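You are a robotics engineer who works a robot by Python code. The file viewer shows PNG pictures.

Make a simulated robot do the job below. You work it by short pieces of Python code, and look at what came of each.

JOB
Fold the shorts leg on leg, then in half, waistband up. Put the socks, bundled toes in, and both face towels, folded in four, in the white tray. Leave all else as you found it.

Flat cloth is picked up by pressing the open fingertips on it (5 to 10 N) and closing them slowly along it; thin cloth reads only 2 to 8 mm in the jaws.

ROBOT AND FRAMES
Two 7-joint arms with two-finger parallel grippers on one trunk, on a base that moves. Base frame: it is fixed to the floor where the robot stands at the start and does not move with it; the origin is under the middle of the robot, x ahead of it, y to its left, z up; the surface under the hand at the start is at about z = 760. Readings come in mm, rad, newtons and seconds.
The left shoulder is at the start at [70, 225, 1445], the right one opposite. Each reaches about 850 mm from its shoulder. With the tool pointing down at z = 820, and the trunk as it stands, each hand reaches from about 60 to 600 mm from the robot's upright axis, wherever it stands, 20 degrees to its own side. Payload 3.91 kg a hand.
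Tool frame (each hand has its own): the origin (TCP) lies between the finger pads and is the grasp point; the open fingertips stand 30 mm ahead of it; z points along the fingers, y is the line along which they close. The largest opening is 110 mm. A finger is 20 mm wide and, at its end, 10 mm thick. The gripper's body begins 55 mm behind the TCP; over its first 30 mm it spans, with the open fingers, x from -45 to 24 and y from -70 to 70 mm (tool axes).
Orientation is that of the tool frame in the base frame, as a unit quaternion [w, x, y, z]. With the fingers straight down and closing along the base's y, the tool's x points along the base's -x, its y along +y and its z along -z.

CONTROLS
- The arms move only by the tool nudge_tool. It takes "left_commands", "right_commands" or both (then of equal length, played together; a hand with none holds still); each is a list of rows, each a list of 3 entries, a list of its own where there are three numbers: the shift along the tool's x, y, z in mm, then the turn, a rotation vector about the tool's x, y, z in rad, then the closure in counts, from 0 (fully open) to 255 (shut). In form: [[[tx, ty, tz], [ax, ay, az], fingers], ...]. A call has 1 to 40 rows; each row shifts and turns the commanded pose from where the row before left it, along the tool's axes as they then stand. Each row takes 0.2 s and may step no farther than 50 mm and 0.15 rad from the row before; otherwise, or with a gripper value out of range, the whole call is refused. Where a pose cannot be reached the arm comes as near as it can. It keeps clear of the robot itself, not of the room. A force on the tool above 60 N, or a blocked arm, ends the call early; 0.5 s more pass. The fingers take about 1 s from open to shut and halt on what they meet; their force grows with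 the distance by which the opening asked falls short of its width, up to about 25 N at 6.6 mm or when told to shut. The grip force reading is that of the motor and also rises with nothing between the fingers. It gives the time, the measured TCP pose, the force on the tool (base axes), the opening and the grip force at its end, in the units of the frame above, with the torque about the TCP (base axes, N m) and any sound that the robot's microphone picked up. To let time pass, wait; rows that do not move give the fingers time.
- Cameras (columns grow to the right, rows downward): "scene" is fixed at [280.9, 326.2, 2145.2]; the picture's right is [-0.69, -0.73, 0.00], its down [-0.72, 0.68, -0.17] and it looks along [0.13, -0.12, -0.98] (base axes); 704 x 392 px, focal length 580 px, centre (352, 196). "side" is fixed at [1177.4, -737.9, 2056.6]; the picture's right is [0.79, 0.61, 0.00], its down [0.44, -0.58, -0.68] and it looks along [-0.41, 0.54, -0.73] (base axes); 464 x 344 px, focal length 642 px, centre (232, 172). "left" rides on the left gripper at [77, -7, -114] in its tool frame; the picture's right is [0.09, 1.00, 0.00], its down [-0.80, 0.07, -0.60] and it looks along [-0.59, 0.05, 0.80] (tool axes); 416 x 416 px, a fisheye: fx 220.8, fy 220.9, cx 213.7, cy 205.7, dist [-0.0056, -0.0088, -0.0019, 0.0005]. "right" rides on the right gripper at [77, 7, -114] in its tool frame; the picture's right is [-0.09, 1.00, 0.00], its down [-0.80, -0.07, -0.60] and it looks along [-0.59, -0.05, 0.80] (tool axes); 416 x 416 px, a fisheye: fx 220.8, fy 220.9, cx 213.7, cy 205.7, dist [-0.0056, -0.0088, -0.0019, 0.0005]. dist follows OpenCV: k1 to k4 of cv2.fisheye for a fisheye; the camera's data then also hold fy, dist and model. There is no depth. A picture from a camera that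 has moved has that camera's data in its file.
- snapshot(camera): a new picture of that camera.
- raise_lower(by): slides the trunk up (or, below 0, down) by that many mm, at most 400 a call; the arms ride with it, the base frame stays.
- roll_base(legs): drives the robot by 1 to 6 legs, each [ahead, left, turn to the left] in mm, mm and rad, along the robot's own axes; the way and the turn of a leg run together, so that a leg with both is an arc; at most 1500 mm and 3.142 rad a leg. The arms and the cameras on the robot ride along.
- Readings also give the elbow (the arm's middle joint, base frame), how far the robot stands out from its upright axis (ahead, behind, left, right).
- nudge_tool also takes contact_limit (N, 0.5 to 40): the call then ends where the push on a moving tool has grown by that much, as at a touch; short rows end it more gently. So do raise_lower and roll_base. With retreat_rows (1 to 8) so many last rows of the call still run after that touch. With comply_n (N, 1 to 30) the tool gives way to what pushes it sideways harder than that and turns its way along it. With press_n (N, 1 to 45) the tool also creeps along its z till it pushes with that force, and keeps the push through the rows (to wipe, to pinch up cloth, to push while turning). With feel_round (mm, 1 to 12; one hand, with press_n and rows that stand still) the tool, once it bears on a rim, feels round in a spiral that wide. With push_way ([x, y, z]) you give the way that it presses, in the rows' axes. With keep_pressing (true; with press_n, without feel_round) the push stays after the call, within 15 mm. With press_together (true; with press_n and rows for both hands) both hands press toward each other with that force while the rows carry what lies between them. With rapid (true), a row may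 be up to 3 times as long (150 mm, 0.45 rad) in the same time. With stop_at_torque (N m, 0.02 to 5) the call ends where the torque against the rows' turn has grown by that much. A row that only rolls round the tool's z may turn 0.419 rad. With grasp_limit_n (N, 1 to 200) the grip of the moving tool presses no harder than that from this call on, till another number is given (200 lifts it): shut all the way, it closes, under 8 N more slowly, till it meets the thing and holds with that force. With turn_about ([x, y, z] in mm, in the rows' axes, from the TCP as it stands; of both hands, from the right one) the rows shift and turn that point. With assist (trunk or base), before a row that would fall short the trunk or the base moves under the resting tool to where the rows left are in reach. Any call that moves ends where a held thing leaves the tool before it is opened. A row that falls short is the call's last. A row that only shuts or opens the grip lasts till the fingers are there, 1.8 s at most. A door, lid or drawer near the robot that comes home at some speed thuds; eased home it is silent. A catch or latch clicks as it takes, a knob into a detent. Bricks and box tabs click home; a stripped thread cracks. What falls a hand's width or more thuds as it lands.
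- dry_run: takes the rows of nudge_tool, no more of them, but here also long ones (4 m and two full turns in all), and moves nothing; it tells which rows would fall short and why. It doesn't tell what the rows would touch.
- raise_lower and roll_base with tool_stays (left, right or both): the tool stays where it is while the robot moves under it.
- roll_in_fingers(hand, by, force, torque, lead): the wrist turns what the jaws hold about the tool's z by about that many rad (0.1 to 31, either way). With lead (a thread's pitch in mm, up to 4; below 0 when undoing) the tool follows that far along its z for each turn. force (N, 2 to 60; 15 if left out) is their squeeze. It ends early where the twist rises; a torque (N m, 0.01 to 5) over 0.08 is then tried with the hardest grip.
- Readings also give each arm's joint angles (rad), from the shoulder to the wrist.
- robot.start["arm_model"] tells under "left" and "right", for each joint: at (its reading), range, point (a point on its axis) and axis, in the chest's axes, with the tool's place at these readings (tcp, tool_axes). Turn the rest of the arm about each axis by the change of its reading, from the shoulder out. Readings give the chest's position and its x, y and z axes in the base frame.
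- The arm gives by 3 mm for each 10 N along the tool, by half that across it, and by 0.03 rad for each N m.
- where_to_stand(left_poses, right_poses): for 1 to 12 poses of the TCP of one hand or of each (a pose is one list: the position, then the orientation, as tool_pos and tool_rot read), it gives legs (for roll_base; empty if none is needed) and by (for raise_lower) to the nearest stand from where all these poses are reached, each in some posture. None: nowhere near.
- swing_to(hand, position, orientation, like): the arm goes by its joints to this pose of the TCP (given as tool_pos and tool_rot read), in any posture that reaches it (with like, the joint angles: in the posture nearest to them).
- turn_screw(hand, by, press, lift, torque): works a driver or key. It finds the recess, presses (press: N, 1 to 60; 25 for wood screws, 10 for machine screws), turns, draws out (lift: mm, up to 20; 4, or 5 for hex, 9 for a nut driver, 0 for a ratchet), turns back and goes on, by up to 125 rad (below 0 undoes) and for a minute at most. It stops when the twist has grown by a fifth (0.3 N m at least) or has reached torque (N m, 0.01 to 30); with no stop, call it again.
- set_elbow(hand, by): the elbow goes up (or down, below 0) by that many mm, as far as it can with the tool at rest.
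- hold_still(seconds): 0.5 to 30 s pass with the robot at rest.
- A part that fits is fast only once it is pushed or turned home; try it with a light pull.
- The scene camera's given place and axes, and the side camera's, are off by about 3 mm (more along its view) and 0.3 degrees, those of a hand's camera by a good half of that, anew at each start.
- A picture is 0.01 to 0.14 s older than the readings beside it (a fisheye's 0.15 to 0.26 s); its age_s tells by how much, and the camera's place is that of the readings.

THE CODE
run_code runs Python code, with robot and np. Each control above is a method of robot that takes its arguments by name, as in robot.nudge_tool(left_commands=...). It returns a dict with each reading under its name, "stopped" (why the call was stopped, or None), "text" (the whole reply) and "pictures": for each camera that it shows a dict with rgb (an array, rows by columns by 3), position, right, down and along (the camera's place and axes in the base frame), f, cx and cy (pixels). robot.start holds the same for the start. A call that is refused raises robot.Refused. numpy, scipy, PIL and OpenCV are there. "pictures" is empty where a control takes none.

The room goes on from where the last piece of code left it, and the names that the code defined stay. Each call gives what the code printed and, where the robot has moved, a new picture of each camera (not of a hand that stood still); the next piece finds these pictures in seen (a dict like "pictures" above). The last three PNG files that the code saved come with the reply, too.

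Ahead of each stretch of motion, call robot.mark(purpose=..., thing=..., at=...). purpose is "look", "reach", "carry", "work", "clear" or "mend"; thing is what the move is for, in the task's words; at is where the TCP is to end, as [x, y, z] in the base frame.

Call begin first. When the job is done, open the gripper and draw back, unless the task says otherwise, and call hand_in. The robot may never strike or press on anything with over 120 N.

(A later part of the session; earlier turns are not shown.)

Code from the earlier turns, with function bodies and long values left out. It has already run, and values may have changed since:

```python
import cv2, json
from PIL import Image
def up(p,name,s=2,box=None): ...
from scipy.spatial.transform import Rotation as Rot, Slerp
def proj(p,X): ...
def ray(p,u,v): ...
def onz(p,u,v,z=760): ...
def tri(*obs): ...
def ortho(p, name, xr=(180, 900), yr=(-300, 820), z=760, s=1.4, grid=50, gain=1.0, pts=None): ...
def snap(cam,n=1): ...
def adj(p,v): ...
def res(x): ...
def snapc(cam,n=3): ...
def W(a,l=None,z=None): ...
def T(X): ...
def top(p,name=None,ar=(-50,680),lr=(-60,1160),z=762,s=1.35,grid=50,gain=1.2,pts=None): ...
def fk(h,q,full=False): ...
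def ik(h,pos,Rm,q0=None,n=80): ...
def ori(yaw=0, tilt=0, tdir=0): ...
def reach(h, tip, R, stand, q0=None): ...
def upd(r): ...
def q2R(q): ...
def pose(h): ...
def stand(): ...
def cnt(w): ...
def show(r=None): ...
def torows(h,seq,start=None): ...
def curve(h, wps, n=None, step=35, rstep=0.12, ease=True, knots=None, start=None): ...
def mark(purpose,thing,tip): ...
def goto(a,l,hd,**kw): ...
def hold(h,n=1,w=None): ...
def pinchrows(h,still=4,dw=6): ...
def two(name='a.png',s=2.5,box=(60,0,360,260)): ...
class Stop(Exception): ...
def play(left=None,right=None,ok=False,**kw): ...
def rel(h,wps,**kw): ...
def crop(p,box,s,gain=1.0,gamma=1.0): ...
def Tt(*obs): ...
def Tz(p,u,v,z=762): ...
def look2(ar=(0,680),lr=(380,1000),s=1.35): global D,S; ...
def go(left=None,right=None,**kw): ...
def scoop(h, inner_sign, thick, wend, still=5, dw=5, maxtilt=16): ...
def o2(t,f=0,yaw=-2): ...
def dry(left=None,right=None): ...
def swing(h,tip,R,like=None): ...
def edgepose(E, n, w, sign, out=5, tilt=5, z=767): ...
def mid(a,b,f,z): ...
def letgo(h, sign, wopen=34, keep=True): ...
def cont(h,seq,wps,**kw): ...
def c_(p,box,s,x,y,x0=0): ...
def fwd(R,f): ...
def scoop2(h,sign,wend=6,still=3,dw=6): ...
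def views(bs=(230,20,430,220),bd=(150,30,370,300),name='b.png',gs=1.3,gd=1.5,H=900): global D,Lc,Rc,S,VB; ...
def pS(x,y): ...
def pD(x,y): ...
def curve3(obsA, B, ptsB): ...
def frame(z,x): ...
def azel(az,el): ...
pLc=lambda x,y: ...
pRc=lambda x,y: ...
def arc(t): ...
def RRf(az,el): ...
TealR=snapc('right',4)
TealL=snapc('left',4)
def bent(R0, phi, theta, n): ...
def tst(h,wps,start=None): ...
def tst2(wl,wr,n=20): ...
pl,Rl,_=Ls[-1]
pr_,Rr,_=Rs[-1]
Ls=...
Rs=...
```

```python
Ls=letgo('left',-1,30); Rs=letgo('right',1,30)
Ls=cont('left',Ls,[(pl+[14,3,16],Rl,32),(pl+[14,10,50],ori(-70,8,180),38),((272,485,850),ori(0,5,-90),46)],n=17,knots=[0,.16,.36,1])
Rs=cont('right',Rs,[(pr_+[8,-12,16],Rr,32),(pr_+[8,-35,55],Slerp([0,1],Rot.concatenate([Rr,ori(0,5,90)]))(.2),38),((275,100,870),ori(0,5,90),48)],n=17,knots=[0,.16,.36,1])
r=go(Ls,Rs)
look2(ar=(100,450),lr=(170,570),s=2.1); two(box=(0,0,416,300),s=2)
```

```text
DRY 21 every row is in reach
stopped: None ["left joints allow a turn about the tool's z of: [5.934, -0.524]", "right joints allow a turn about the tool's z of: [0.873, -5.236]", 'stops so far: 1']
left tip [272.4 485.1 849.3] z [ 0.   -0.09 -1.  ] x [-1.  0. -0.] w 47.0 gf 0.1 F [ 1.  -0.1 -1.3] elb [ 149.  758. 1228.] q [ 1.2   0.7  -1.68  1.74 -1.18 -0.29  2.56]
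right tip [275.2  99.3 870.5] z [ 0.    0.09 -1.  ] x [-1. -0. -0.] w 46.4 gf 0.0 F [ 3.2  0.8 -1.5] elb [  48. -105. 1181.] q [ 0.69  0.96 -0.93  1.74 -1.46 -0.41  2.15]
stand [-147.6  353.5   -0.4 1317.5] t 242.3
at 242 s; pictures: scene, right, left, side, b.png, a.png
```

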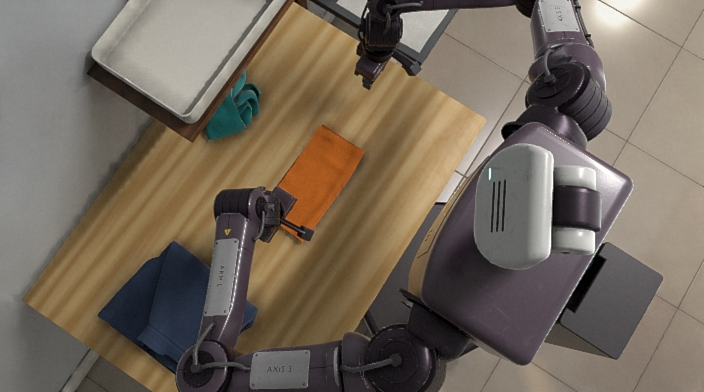

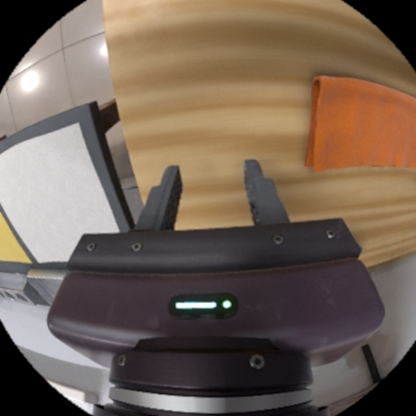

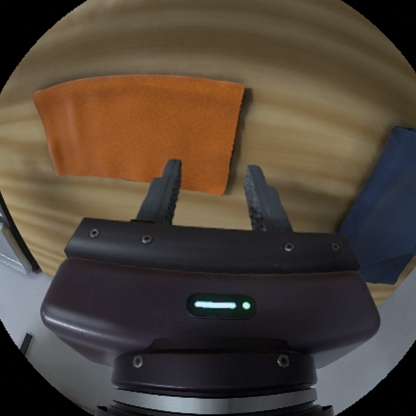

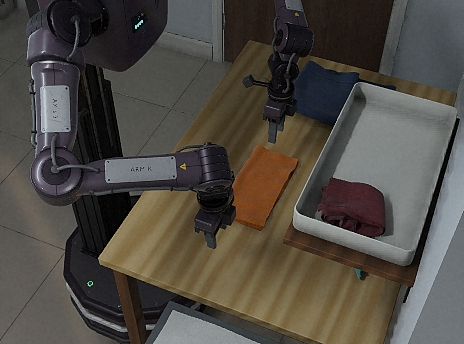

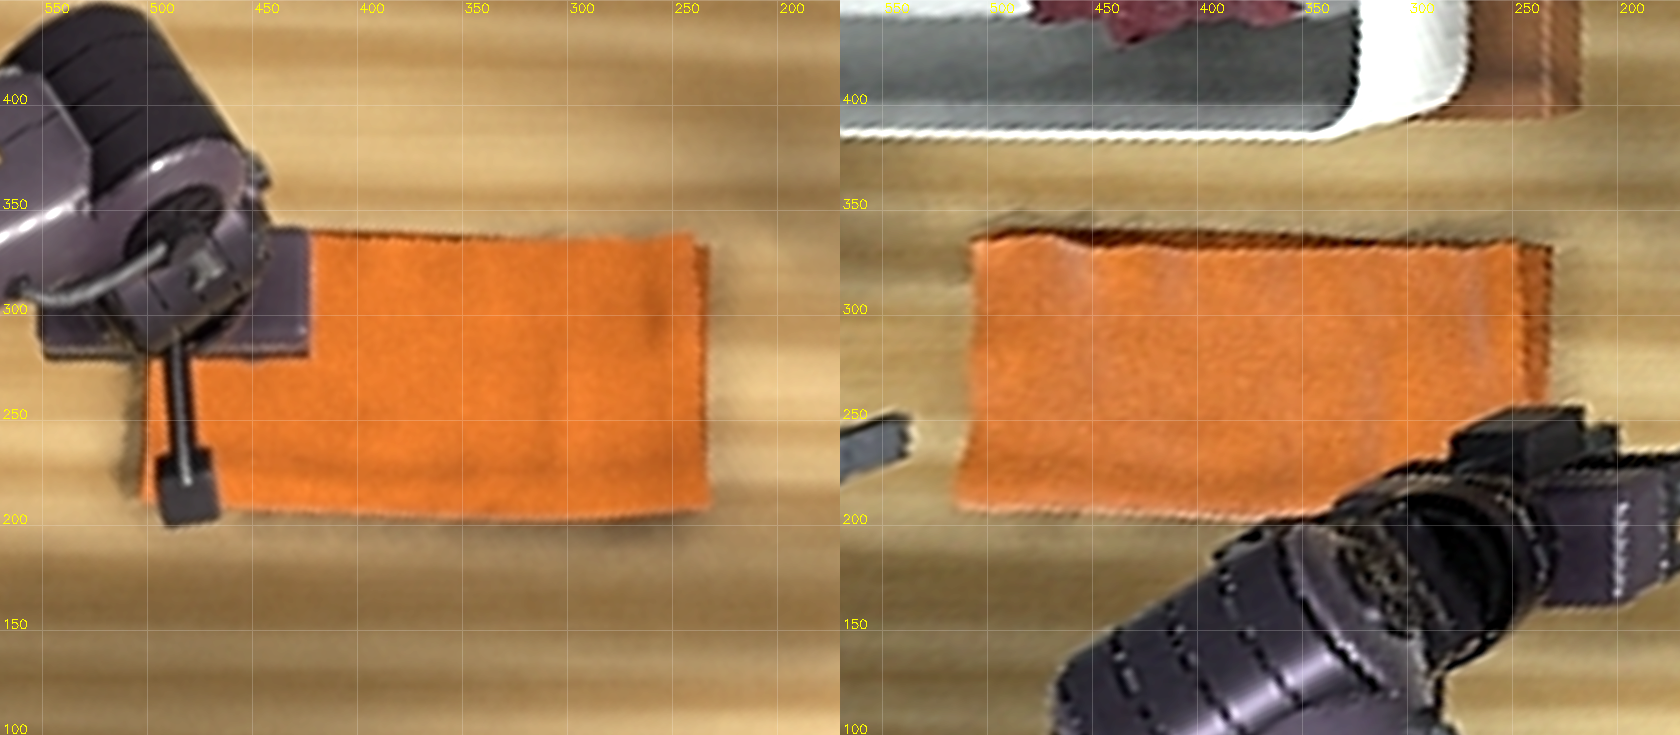

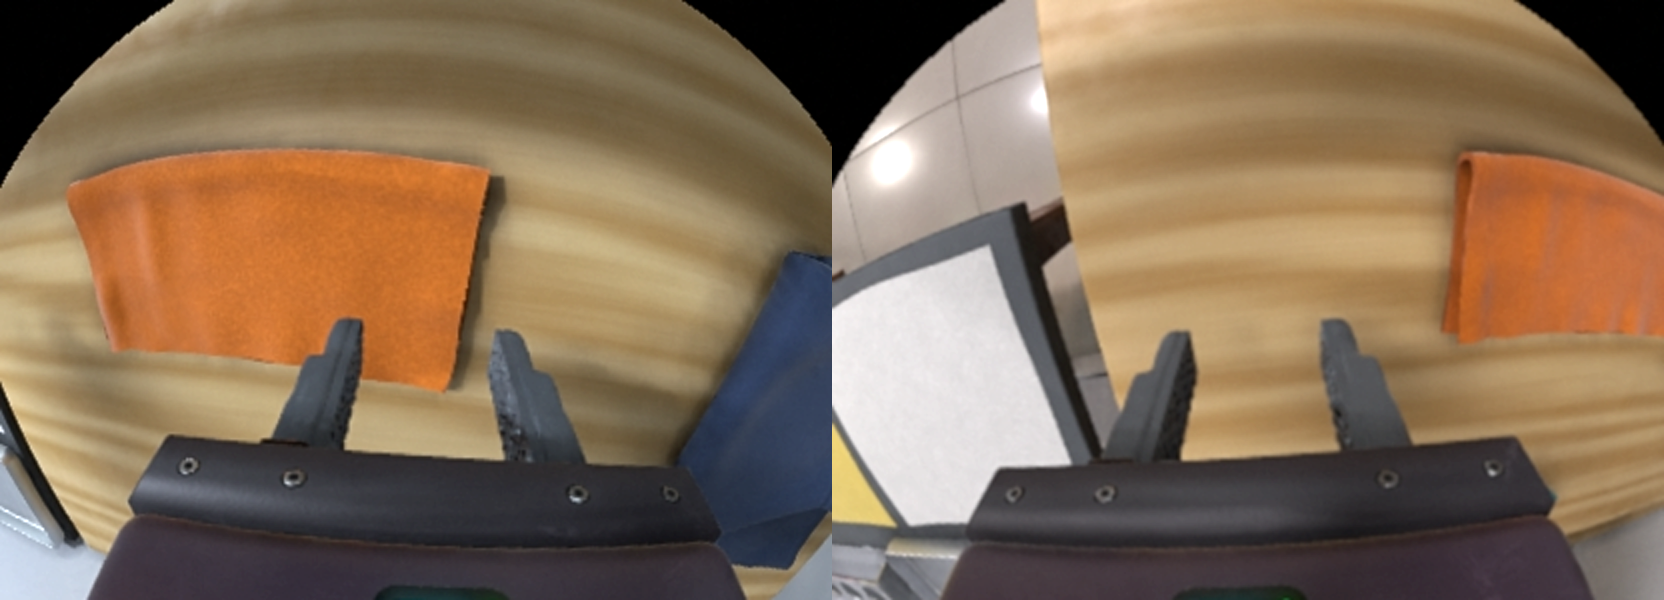

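```python
Lc=snapc('left',3); Rc=snapc('right',3)
for u,v,z in((489,176,772),(470,290,767),(446,390,766)): print(Tz(Lc,u/2,v/2,z))
for u,v,z in((1456,170,763),(1442,332,763),(1460,342,768)): print(Tz(Rc,(u-832)/2,v/2,z))
Image.fromarray(np.hstack([top(Lc,None,ar=(170,380),lr=(400,560),z=766,s=4,grid=20,gain=1.3),top(Rc,None,ar=(170,380),lr=(180,340),z=764,s=4,grid=20,gain=1.2)])).save('a.png')
```

```text
[213.5 502.9 772. ]
[277.3 501.4 767. ]
[344.7 495.6 766. ]
[221.5 233.7 763. ]
[334.4 232.8 763. ]
[340.8 246.  768. ]
at 242 s; pictures: a.png
```

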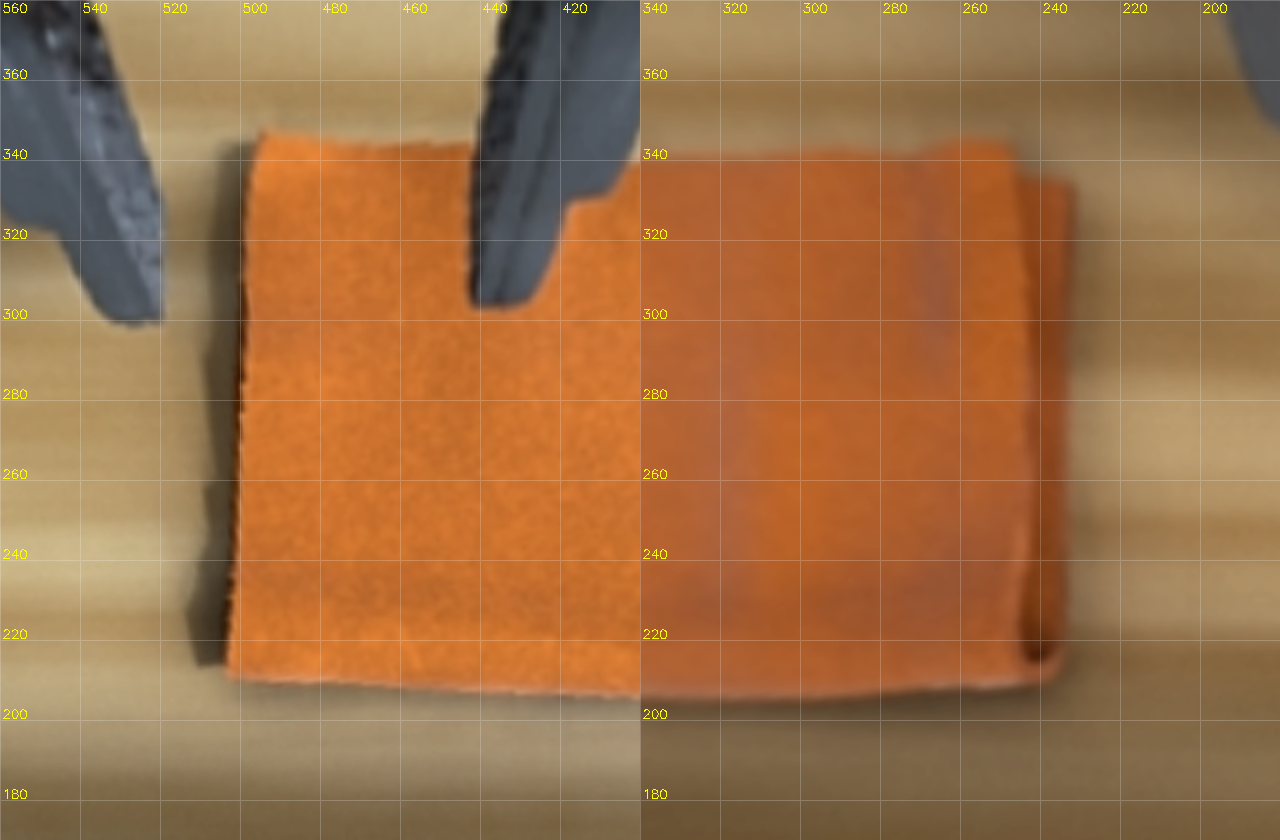

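```python
p1,R1=edgepose((278,501),(0.04,1),43,-1,out=5,tilt=6,z=768)
seq=curve('left',[(p1+[0,0,25],R1,43),(p1,R1,43)],n=7)
mark('reach','orange face towel',p1)
r=go(seq,quiet=True)
r=play(scoop('left',-1,4,9,still=3,dw=6,maxtilt=12),press_n=6)
two(box=(60,60,360,260),s=2.7); look2(ar=(100,450),lr=(170,570),s=2.1)
```

```text
DRY 7 every row is in reach
stopped: None ["left joints allow a turn about the tool's z of: [5.76, -0.873]", 'stops so far: 1']
left tip [277.  467.6 765.2] z [-0.01 -0.21 -0.98] x [-1.    0.04 -0.  ] w 11.0 gf 22.6 F [-0.7  1.4  5. ] elb [ 141.  744. 1189.] q [ 1.05  0.64 -1.74  1.51 -0.9  -0.23  2.3 ]
right tip [275.   99.4 870.5] z [ 0.    0.09 -1.  ] x [-1. -0. -0.] w 46.4 gf 0.1 F [ 3.7  0.7 -1.6] elb [  48. -104. 1181.] q [ 0.69  0.95 -0.93  1.74 -1.46 -0.41  2.15]
stand [-147.6  353.5   -0.4 1317.6] t 247.3
at 247 s; pictures: scene, left, side, a.png, b.png
```

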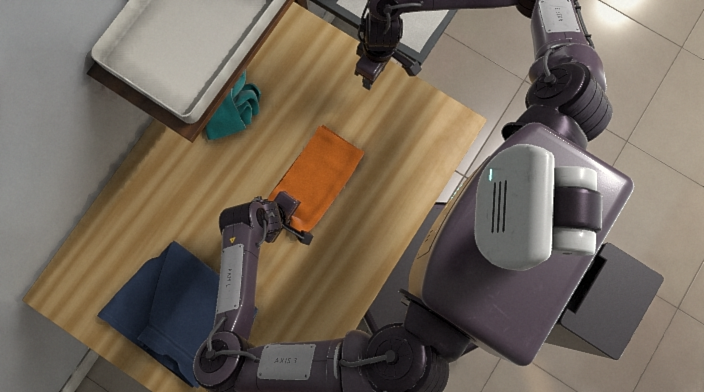

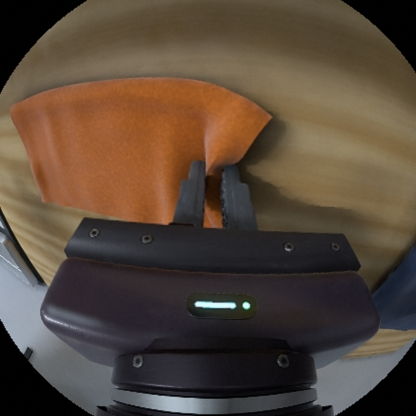

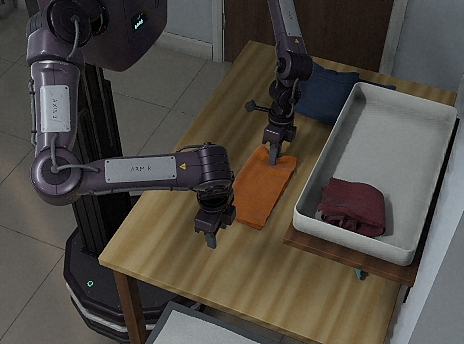

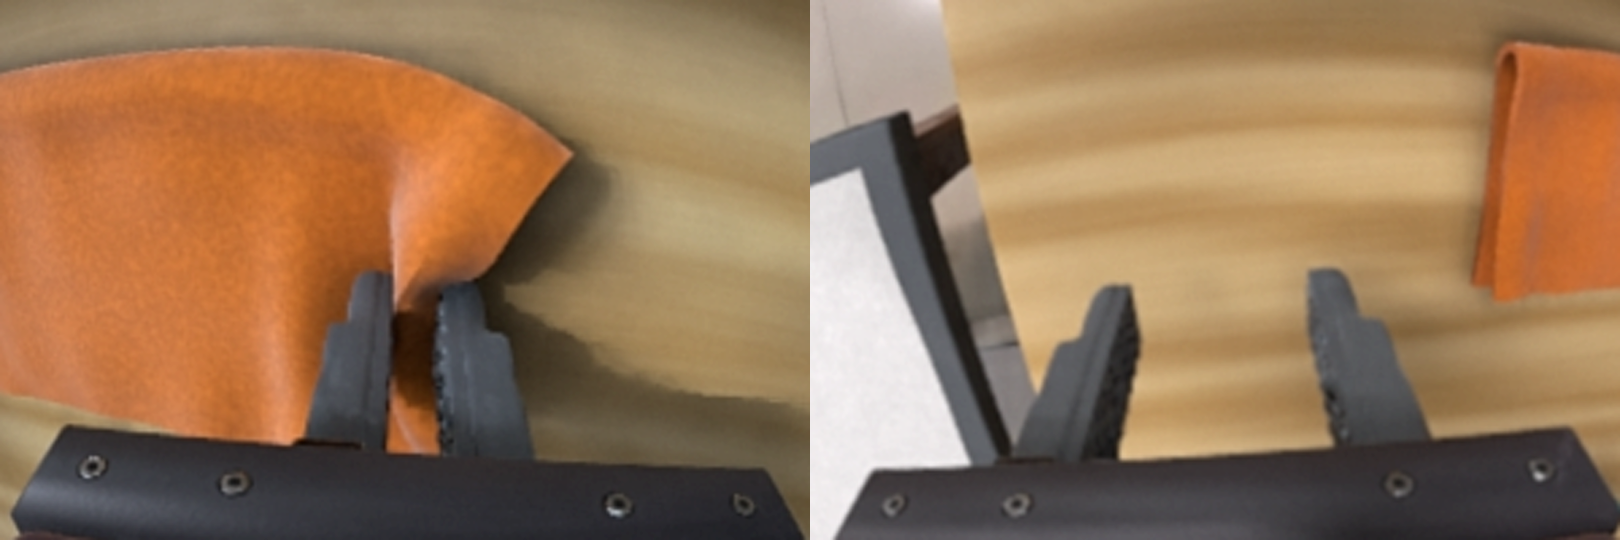

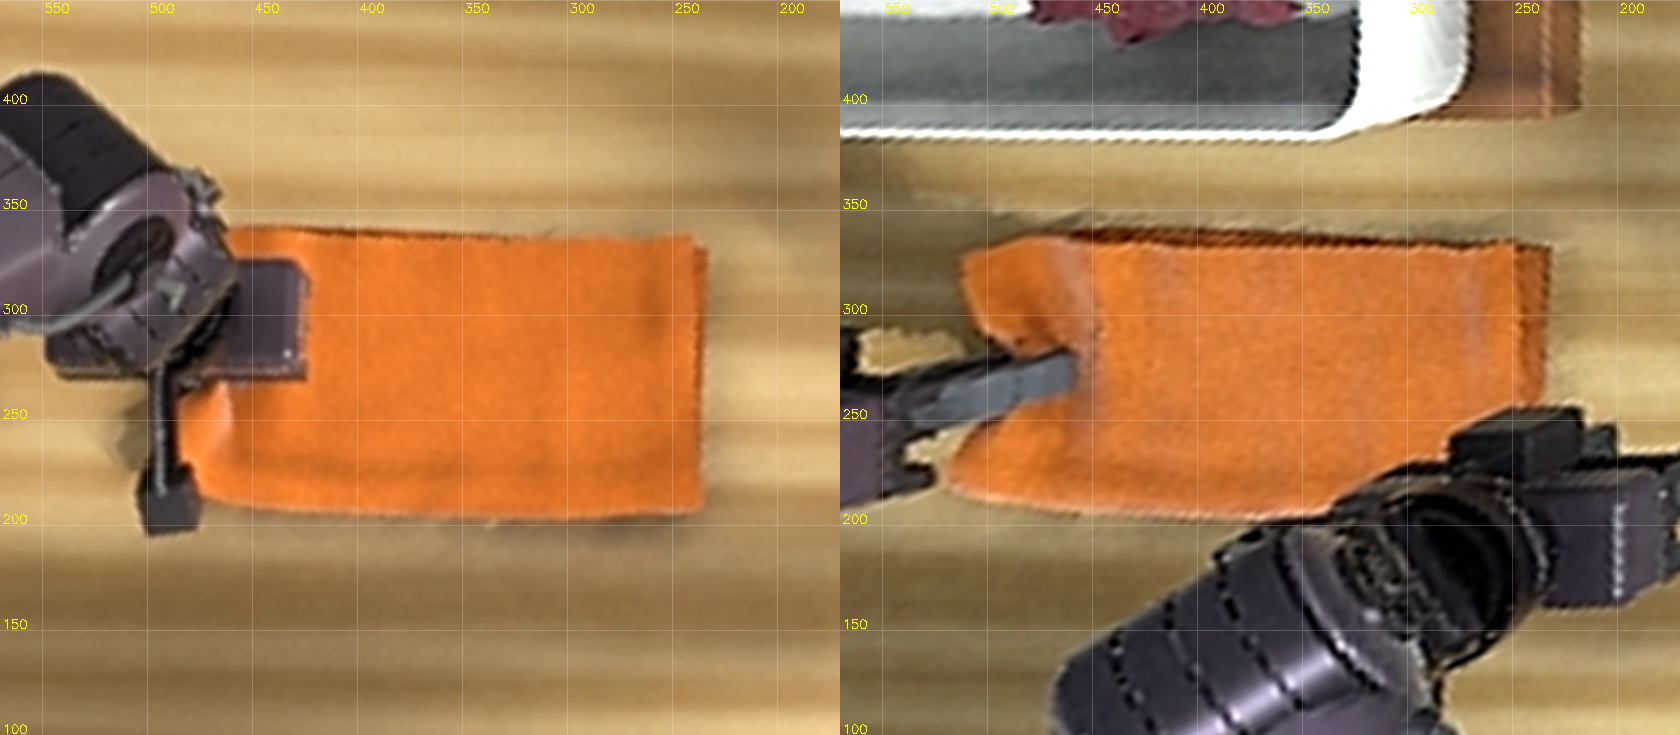

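```python
p,R=pose('left')
for lean in (12,10,8,6):
    seq=curve('left',[(p+[0,-1,6],R,0),((277,452,812),ori(-2,8,-90),0),((275,385,856),ori(-1,0,90),0),((273,315,835),ori(0,lean*.7,90),0),((272,288,800),ori(0,lean,90),0),((272,281,782),ori(0,lean,90),0)],n=19,knots=[0,.12,.28,.52,.75,.9,1])
    tx=dry(seq); print(lean,tx[:120])
    if 'every' in tx: break
mark('work','orange face towel',seq[-1][0])
r=go(seq)
two(box=(0,0,416,300),s=2); look2(ar=(100,450),lr=(170,570),s=2.1)
```

```text
12 left hand would fall short: row 18, 19 (row 18: the arm would meet the robot's body; short by 6.0 mm and 0.0 rad; the la
10 every row is in reach
DRY 19 every row is in reach
stopped: None ["left joints allow a turn about the tool's z of: [1.047, -0.698]", 'stops so far: 1']
left tip [271.3 280.  779.9] z [-0.    0.17 -0.98] x [-1. -0.  0.] w 10.4 gf 20.4 F [0.7 0.3 1.2] elb [ 173.  473. 1189.] q [ 1.12 -0.3  -1.88  0.79 -1.31 -0.26  2.73]
right tip [275.6  99.  870. ] z [ 0.    0.09 -1.  ] x [-1. -0. -0.] w 46.4 gf 0.1 F [ 2.   0.9 -1.6] elb [  48. -104. 1180.] q [ 0.69  0.95 -0.93  1.74 -1.46 -0.42  2.16]
stand [-147.6  353.5   -0.4 1316.7] t 251.8
at 252 s; pictures: scene, left, side, a.png, b.png
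```

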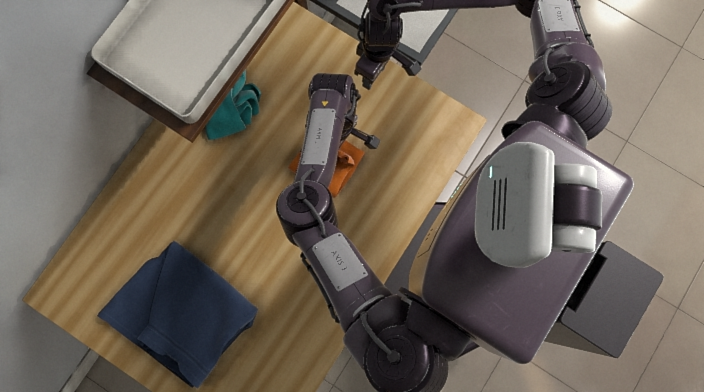

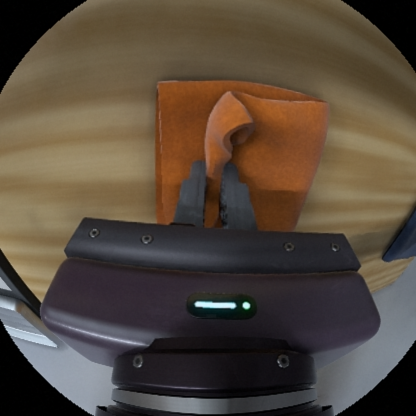

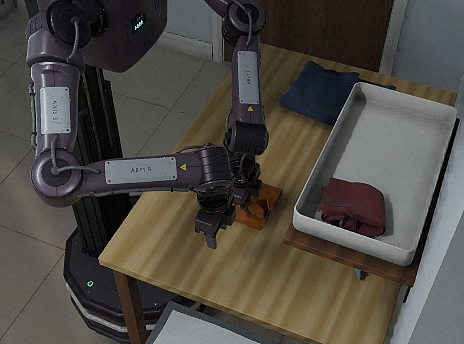

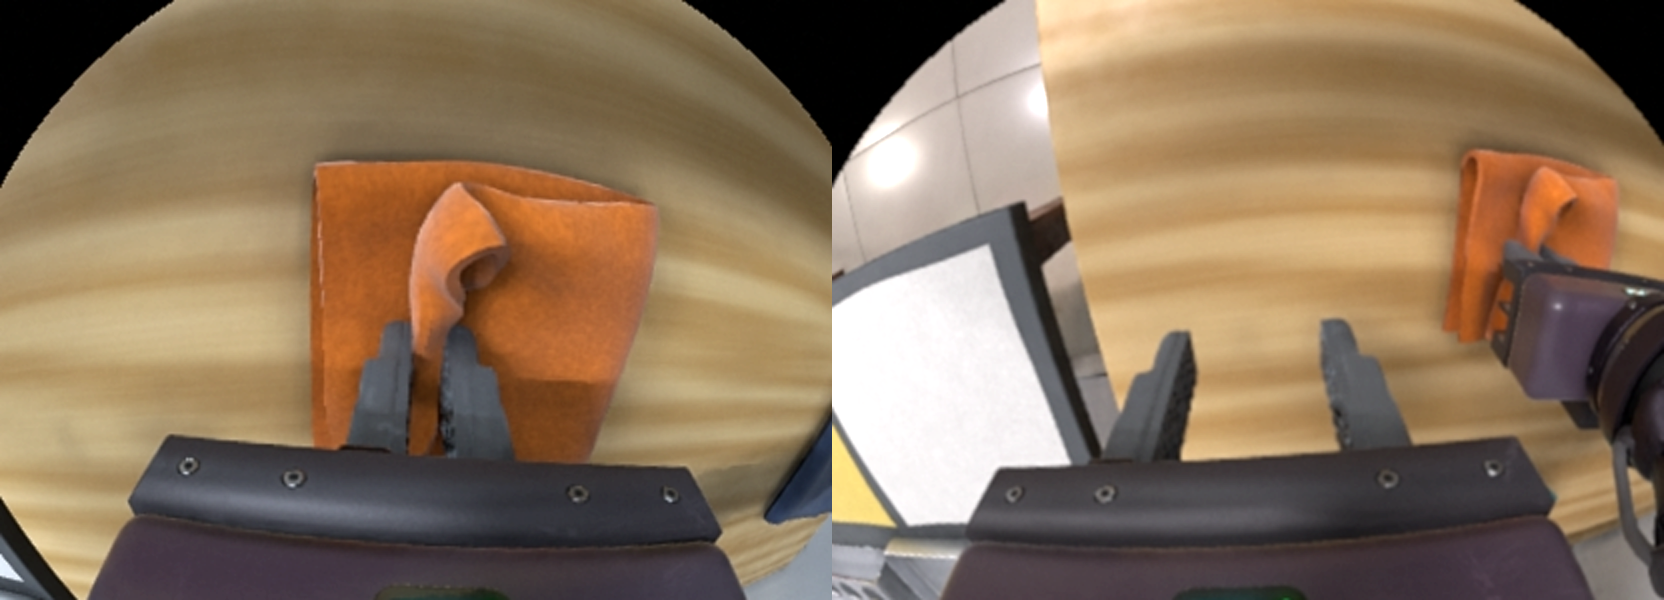

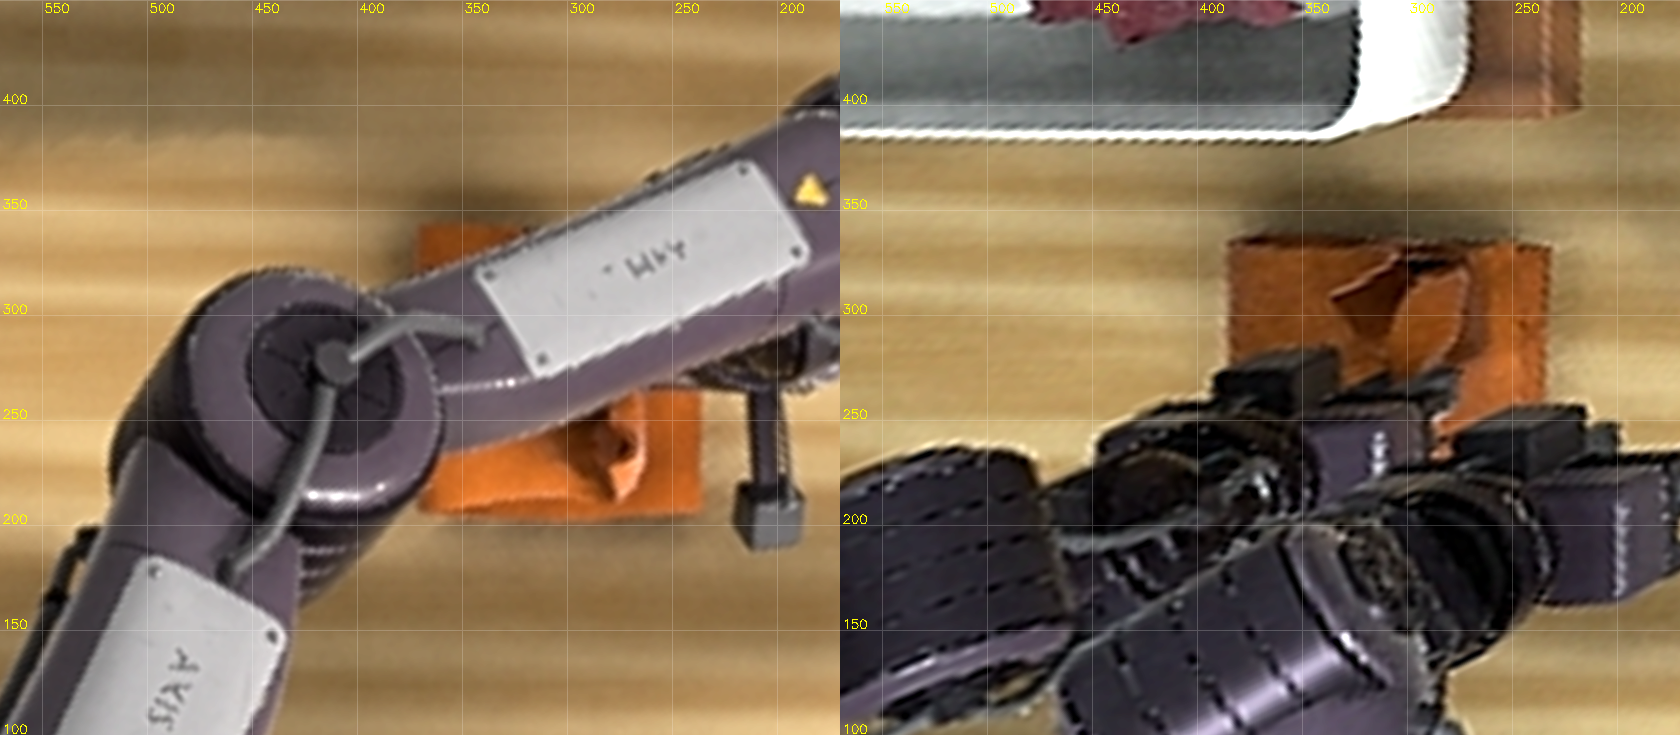

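```python
p,R=pose('left')
seq=[(p+[0,-(w-10)/2,dz],ori(0,ln,90),w) for w,dz,ln in ((18,0,9),(28,1,7.5),(38,2,6),(48,3,5),(48,4,5))]
mark('clear','orange face towel',seq[-1][0])
r=go(seq)
two(box=(0,0,416,300),s=2)
```

```text
DRY 5 every row is in reach
stopped: None ["left joints allow a turn about the tool's z of: [1.92, -0.698]", 'stops so far: 1']
left tip [270.9 261.7 783.6] z [ 0.    0.09 -1.  ] x [-1.    0.01 -0.  ] w 48.0 gf 0.0 F [ 1.1  0.1 -0.8] elb [ 179.  486. 1189.] q [ 1.13 -0.25 -1.84  0.86 -1.25 -0.27  2.72]
right tip [275.6  98.9 870. ] z [ 0.    0.09 -1.  ] x [-1. -0. -0.] w 46.4 gf 0.1 F [ 2.2  1.4 -1.7] elb [  48. -104. 1180.] q [ 0.69  0.95 -0.93  1.74 -1.46 -0.42  2.16]
stand [-147.6  353.5   -0.4 1316.7] t 253.2
at 253 s; pictures: scene, left, side, a.png
```

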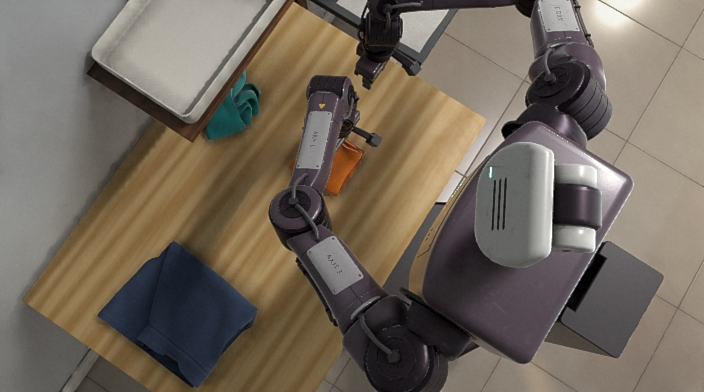

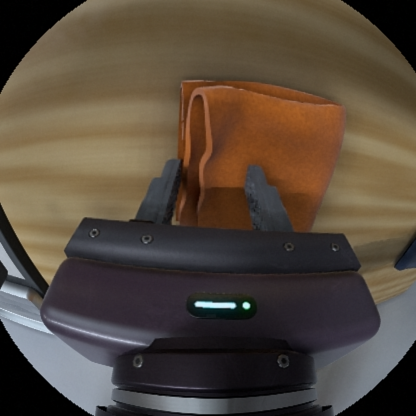

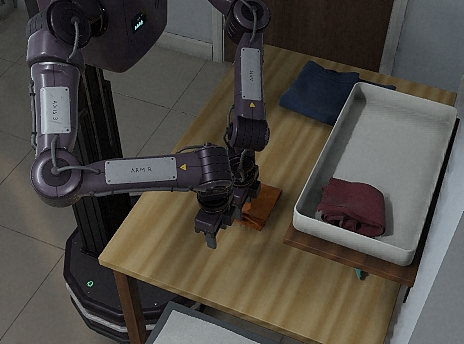

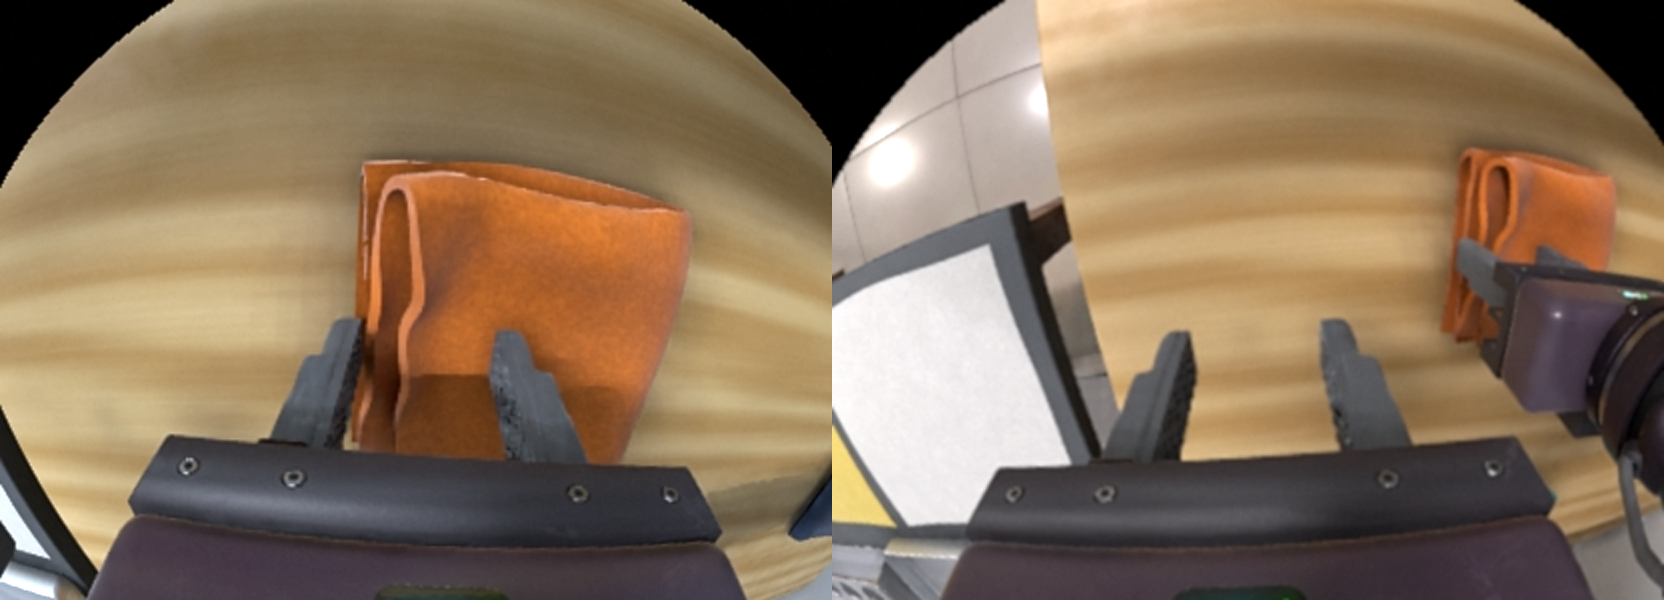

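```python
S=snapc('scene',6)
a=crop(S,(195,62,275,152),9,1.4)
b=crop(TealR,(18,130,130,190),7.5,1.4)
c=crop(TealL,(330,165,410,275),7.36,1.4)
Hh=810
def pad(im,H): return np.vstack([im[:H],np.zeros((max(0,H-len(im)),im.shape[1],3),np.uint8)])
Image.fromarray(np.hstack([pad(a,Hh),pad(c,Hh)])).save('a.png'); Image.fromarray(cv2.resize(b,None,fx=1.6,fy=1.6,interpolation=cv2.INTER_CUBIC)).save('b.png')
top(S,'c.png',ar=(430,690),lr=(180,470),z=780,s=3.5,grid=25,gain=1.5)
print(T(S['position']),T(TealR['position']),T(TealL['position']))
```

```text
[  44.0147  541.4567 2146.0767] [ 93.1484 126.0186 906.7   ] [ 155.3527  551.1526 1021.9   ]
at 253 s; pictures: a.png, b.png, c.png
```

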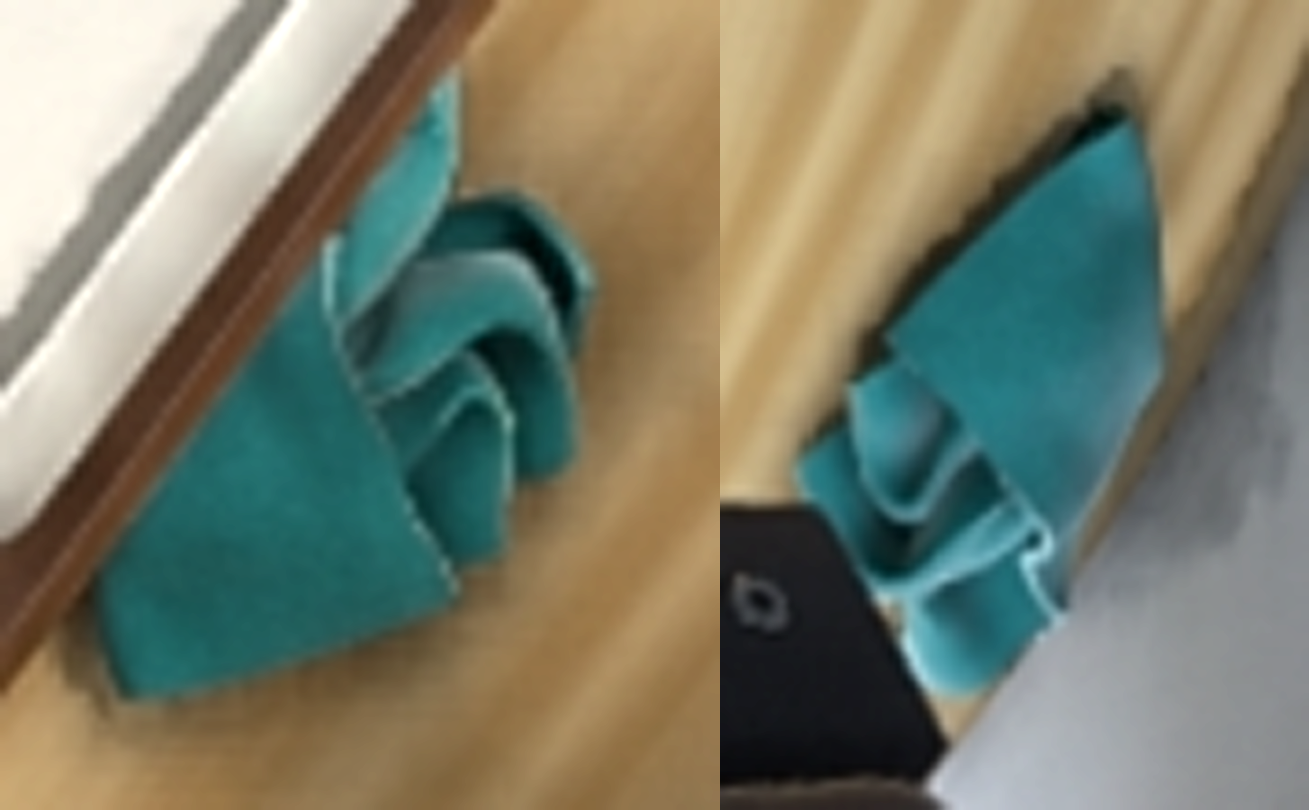

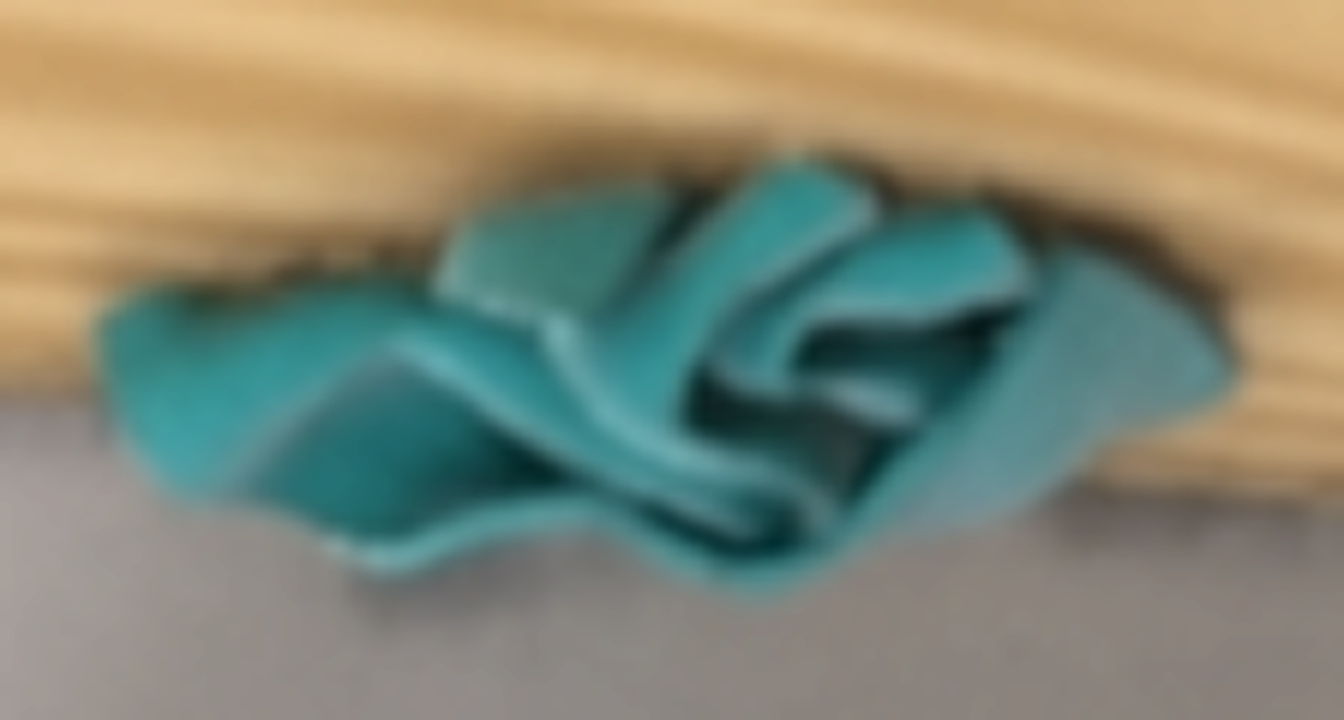

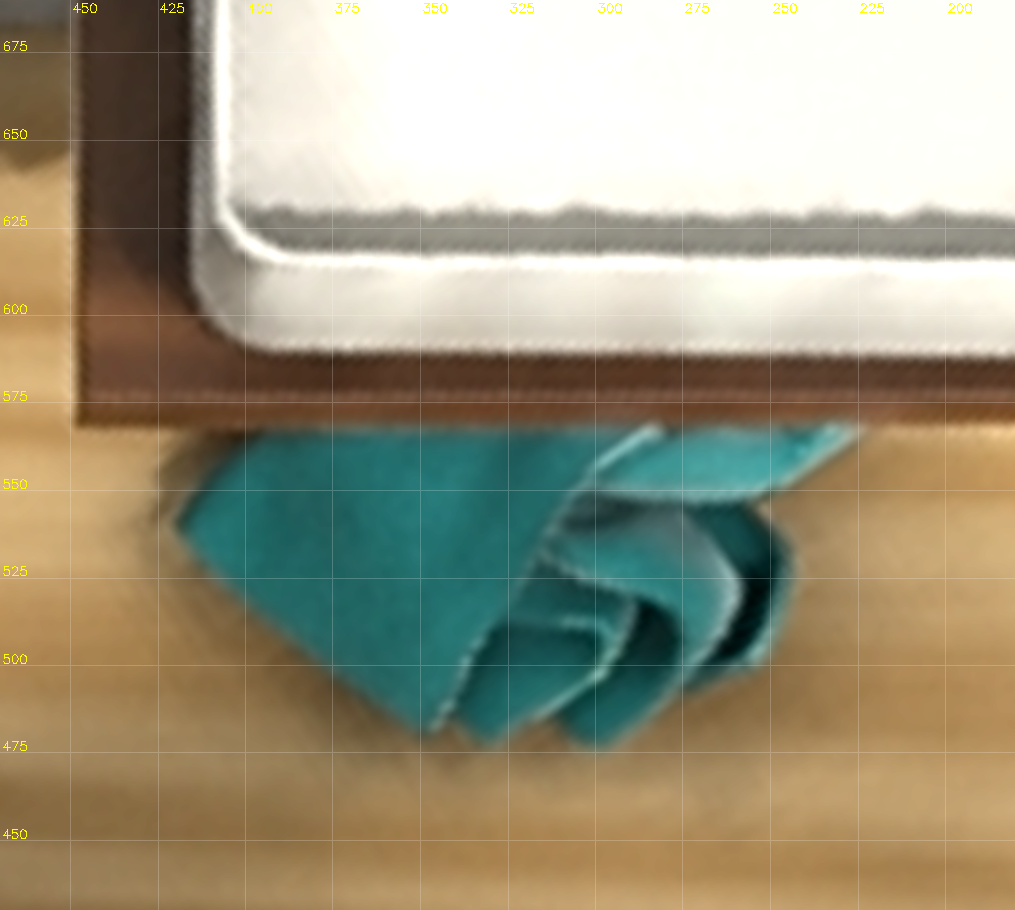

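```python
p,R=pose('left')
RLp=frame(azel(-50,-35),(0,0,-1))
sl=Slerp([0,1],Rot.concatenate([ori(0,0,0),RLp]))
Ls=curve('left',[(p+[0,-8,14],ori(0,2,90),48),(p+[0,0,55],ori(0,0,90),48),((262,380,885),sl(.35),48),((225,500,900),RLp,48)],n=18,knots=[0,.14,.3,.62,1])
p1,R1=edgepose((272,235),(0,-1),48,1,out=5,tilt=8,z=769)
Rs=hold('right',7)+curve('right',[(p1+[0,-15,65],R1,48)],n=11)
mark('clear','orange face towel',Ls[-1][0])
r=go(Ls,Rs)
two(box=(0,0,416,300),s=2); look2(ar=(130,420),lr=(170,450),s=2.8)
```

```text
DRY 18 every row is in reach
stopped: None ["left joints allow a turn about the tool's z of: [3.84, -2.094]", "right joints allow a turn about the tool's z of: [0.698, -5.934]", 'stops so far: 1']
left tip [223.8 500.5 898.9] z [ 0.53 -0.63 -0.57] x [-0.37  0.44 -0.82] w 48.0 gf 0.1 F [ 1.  -0.9  0.5] elb [ -16.  871. 1269.] q [ 1.01  1.37 -2.11  2.16  0.28 -0.09  0.87]
right tip [272.1 238.9 834. ] z [ 0.    0.13 -0.99] x [-1.  0. -0.] w 46.4 gf 0.2 F [1.5 0.1 0.1] elb [ 120.  -42. 1174.] q [ 0.93  0.68 -1.37  1.67 -1.27 -0.43  2.41]
stand [-147.6  353.5   -0.4 1318.4] t 258.0
at 258 s; pictures: scene, right, left, side, a.png, b.png
```

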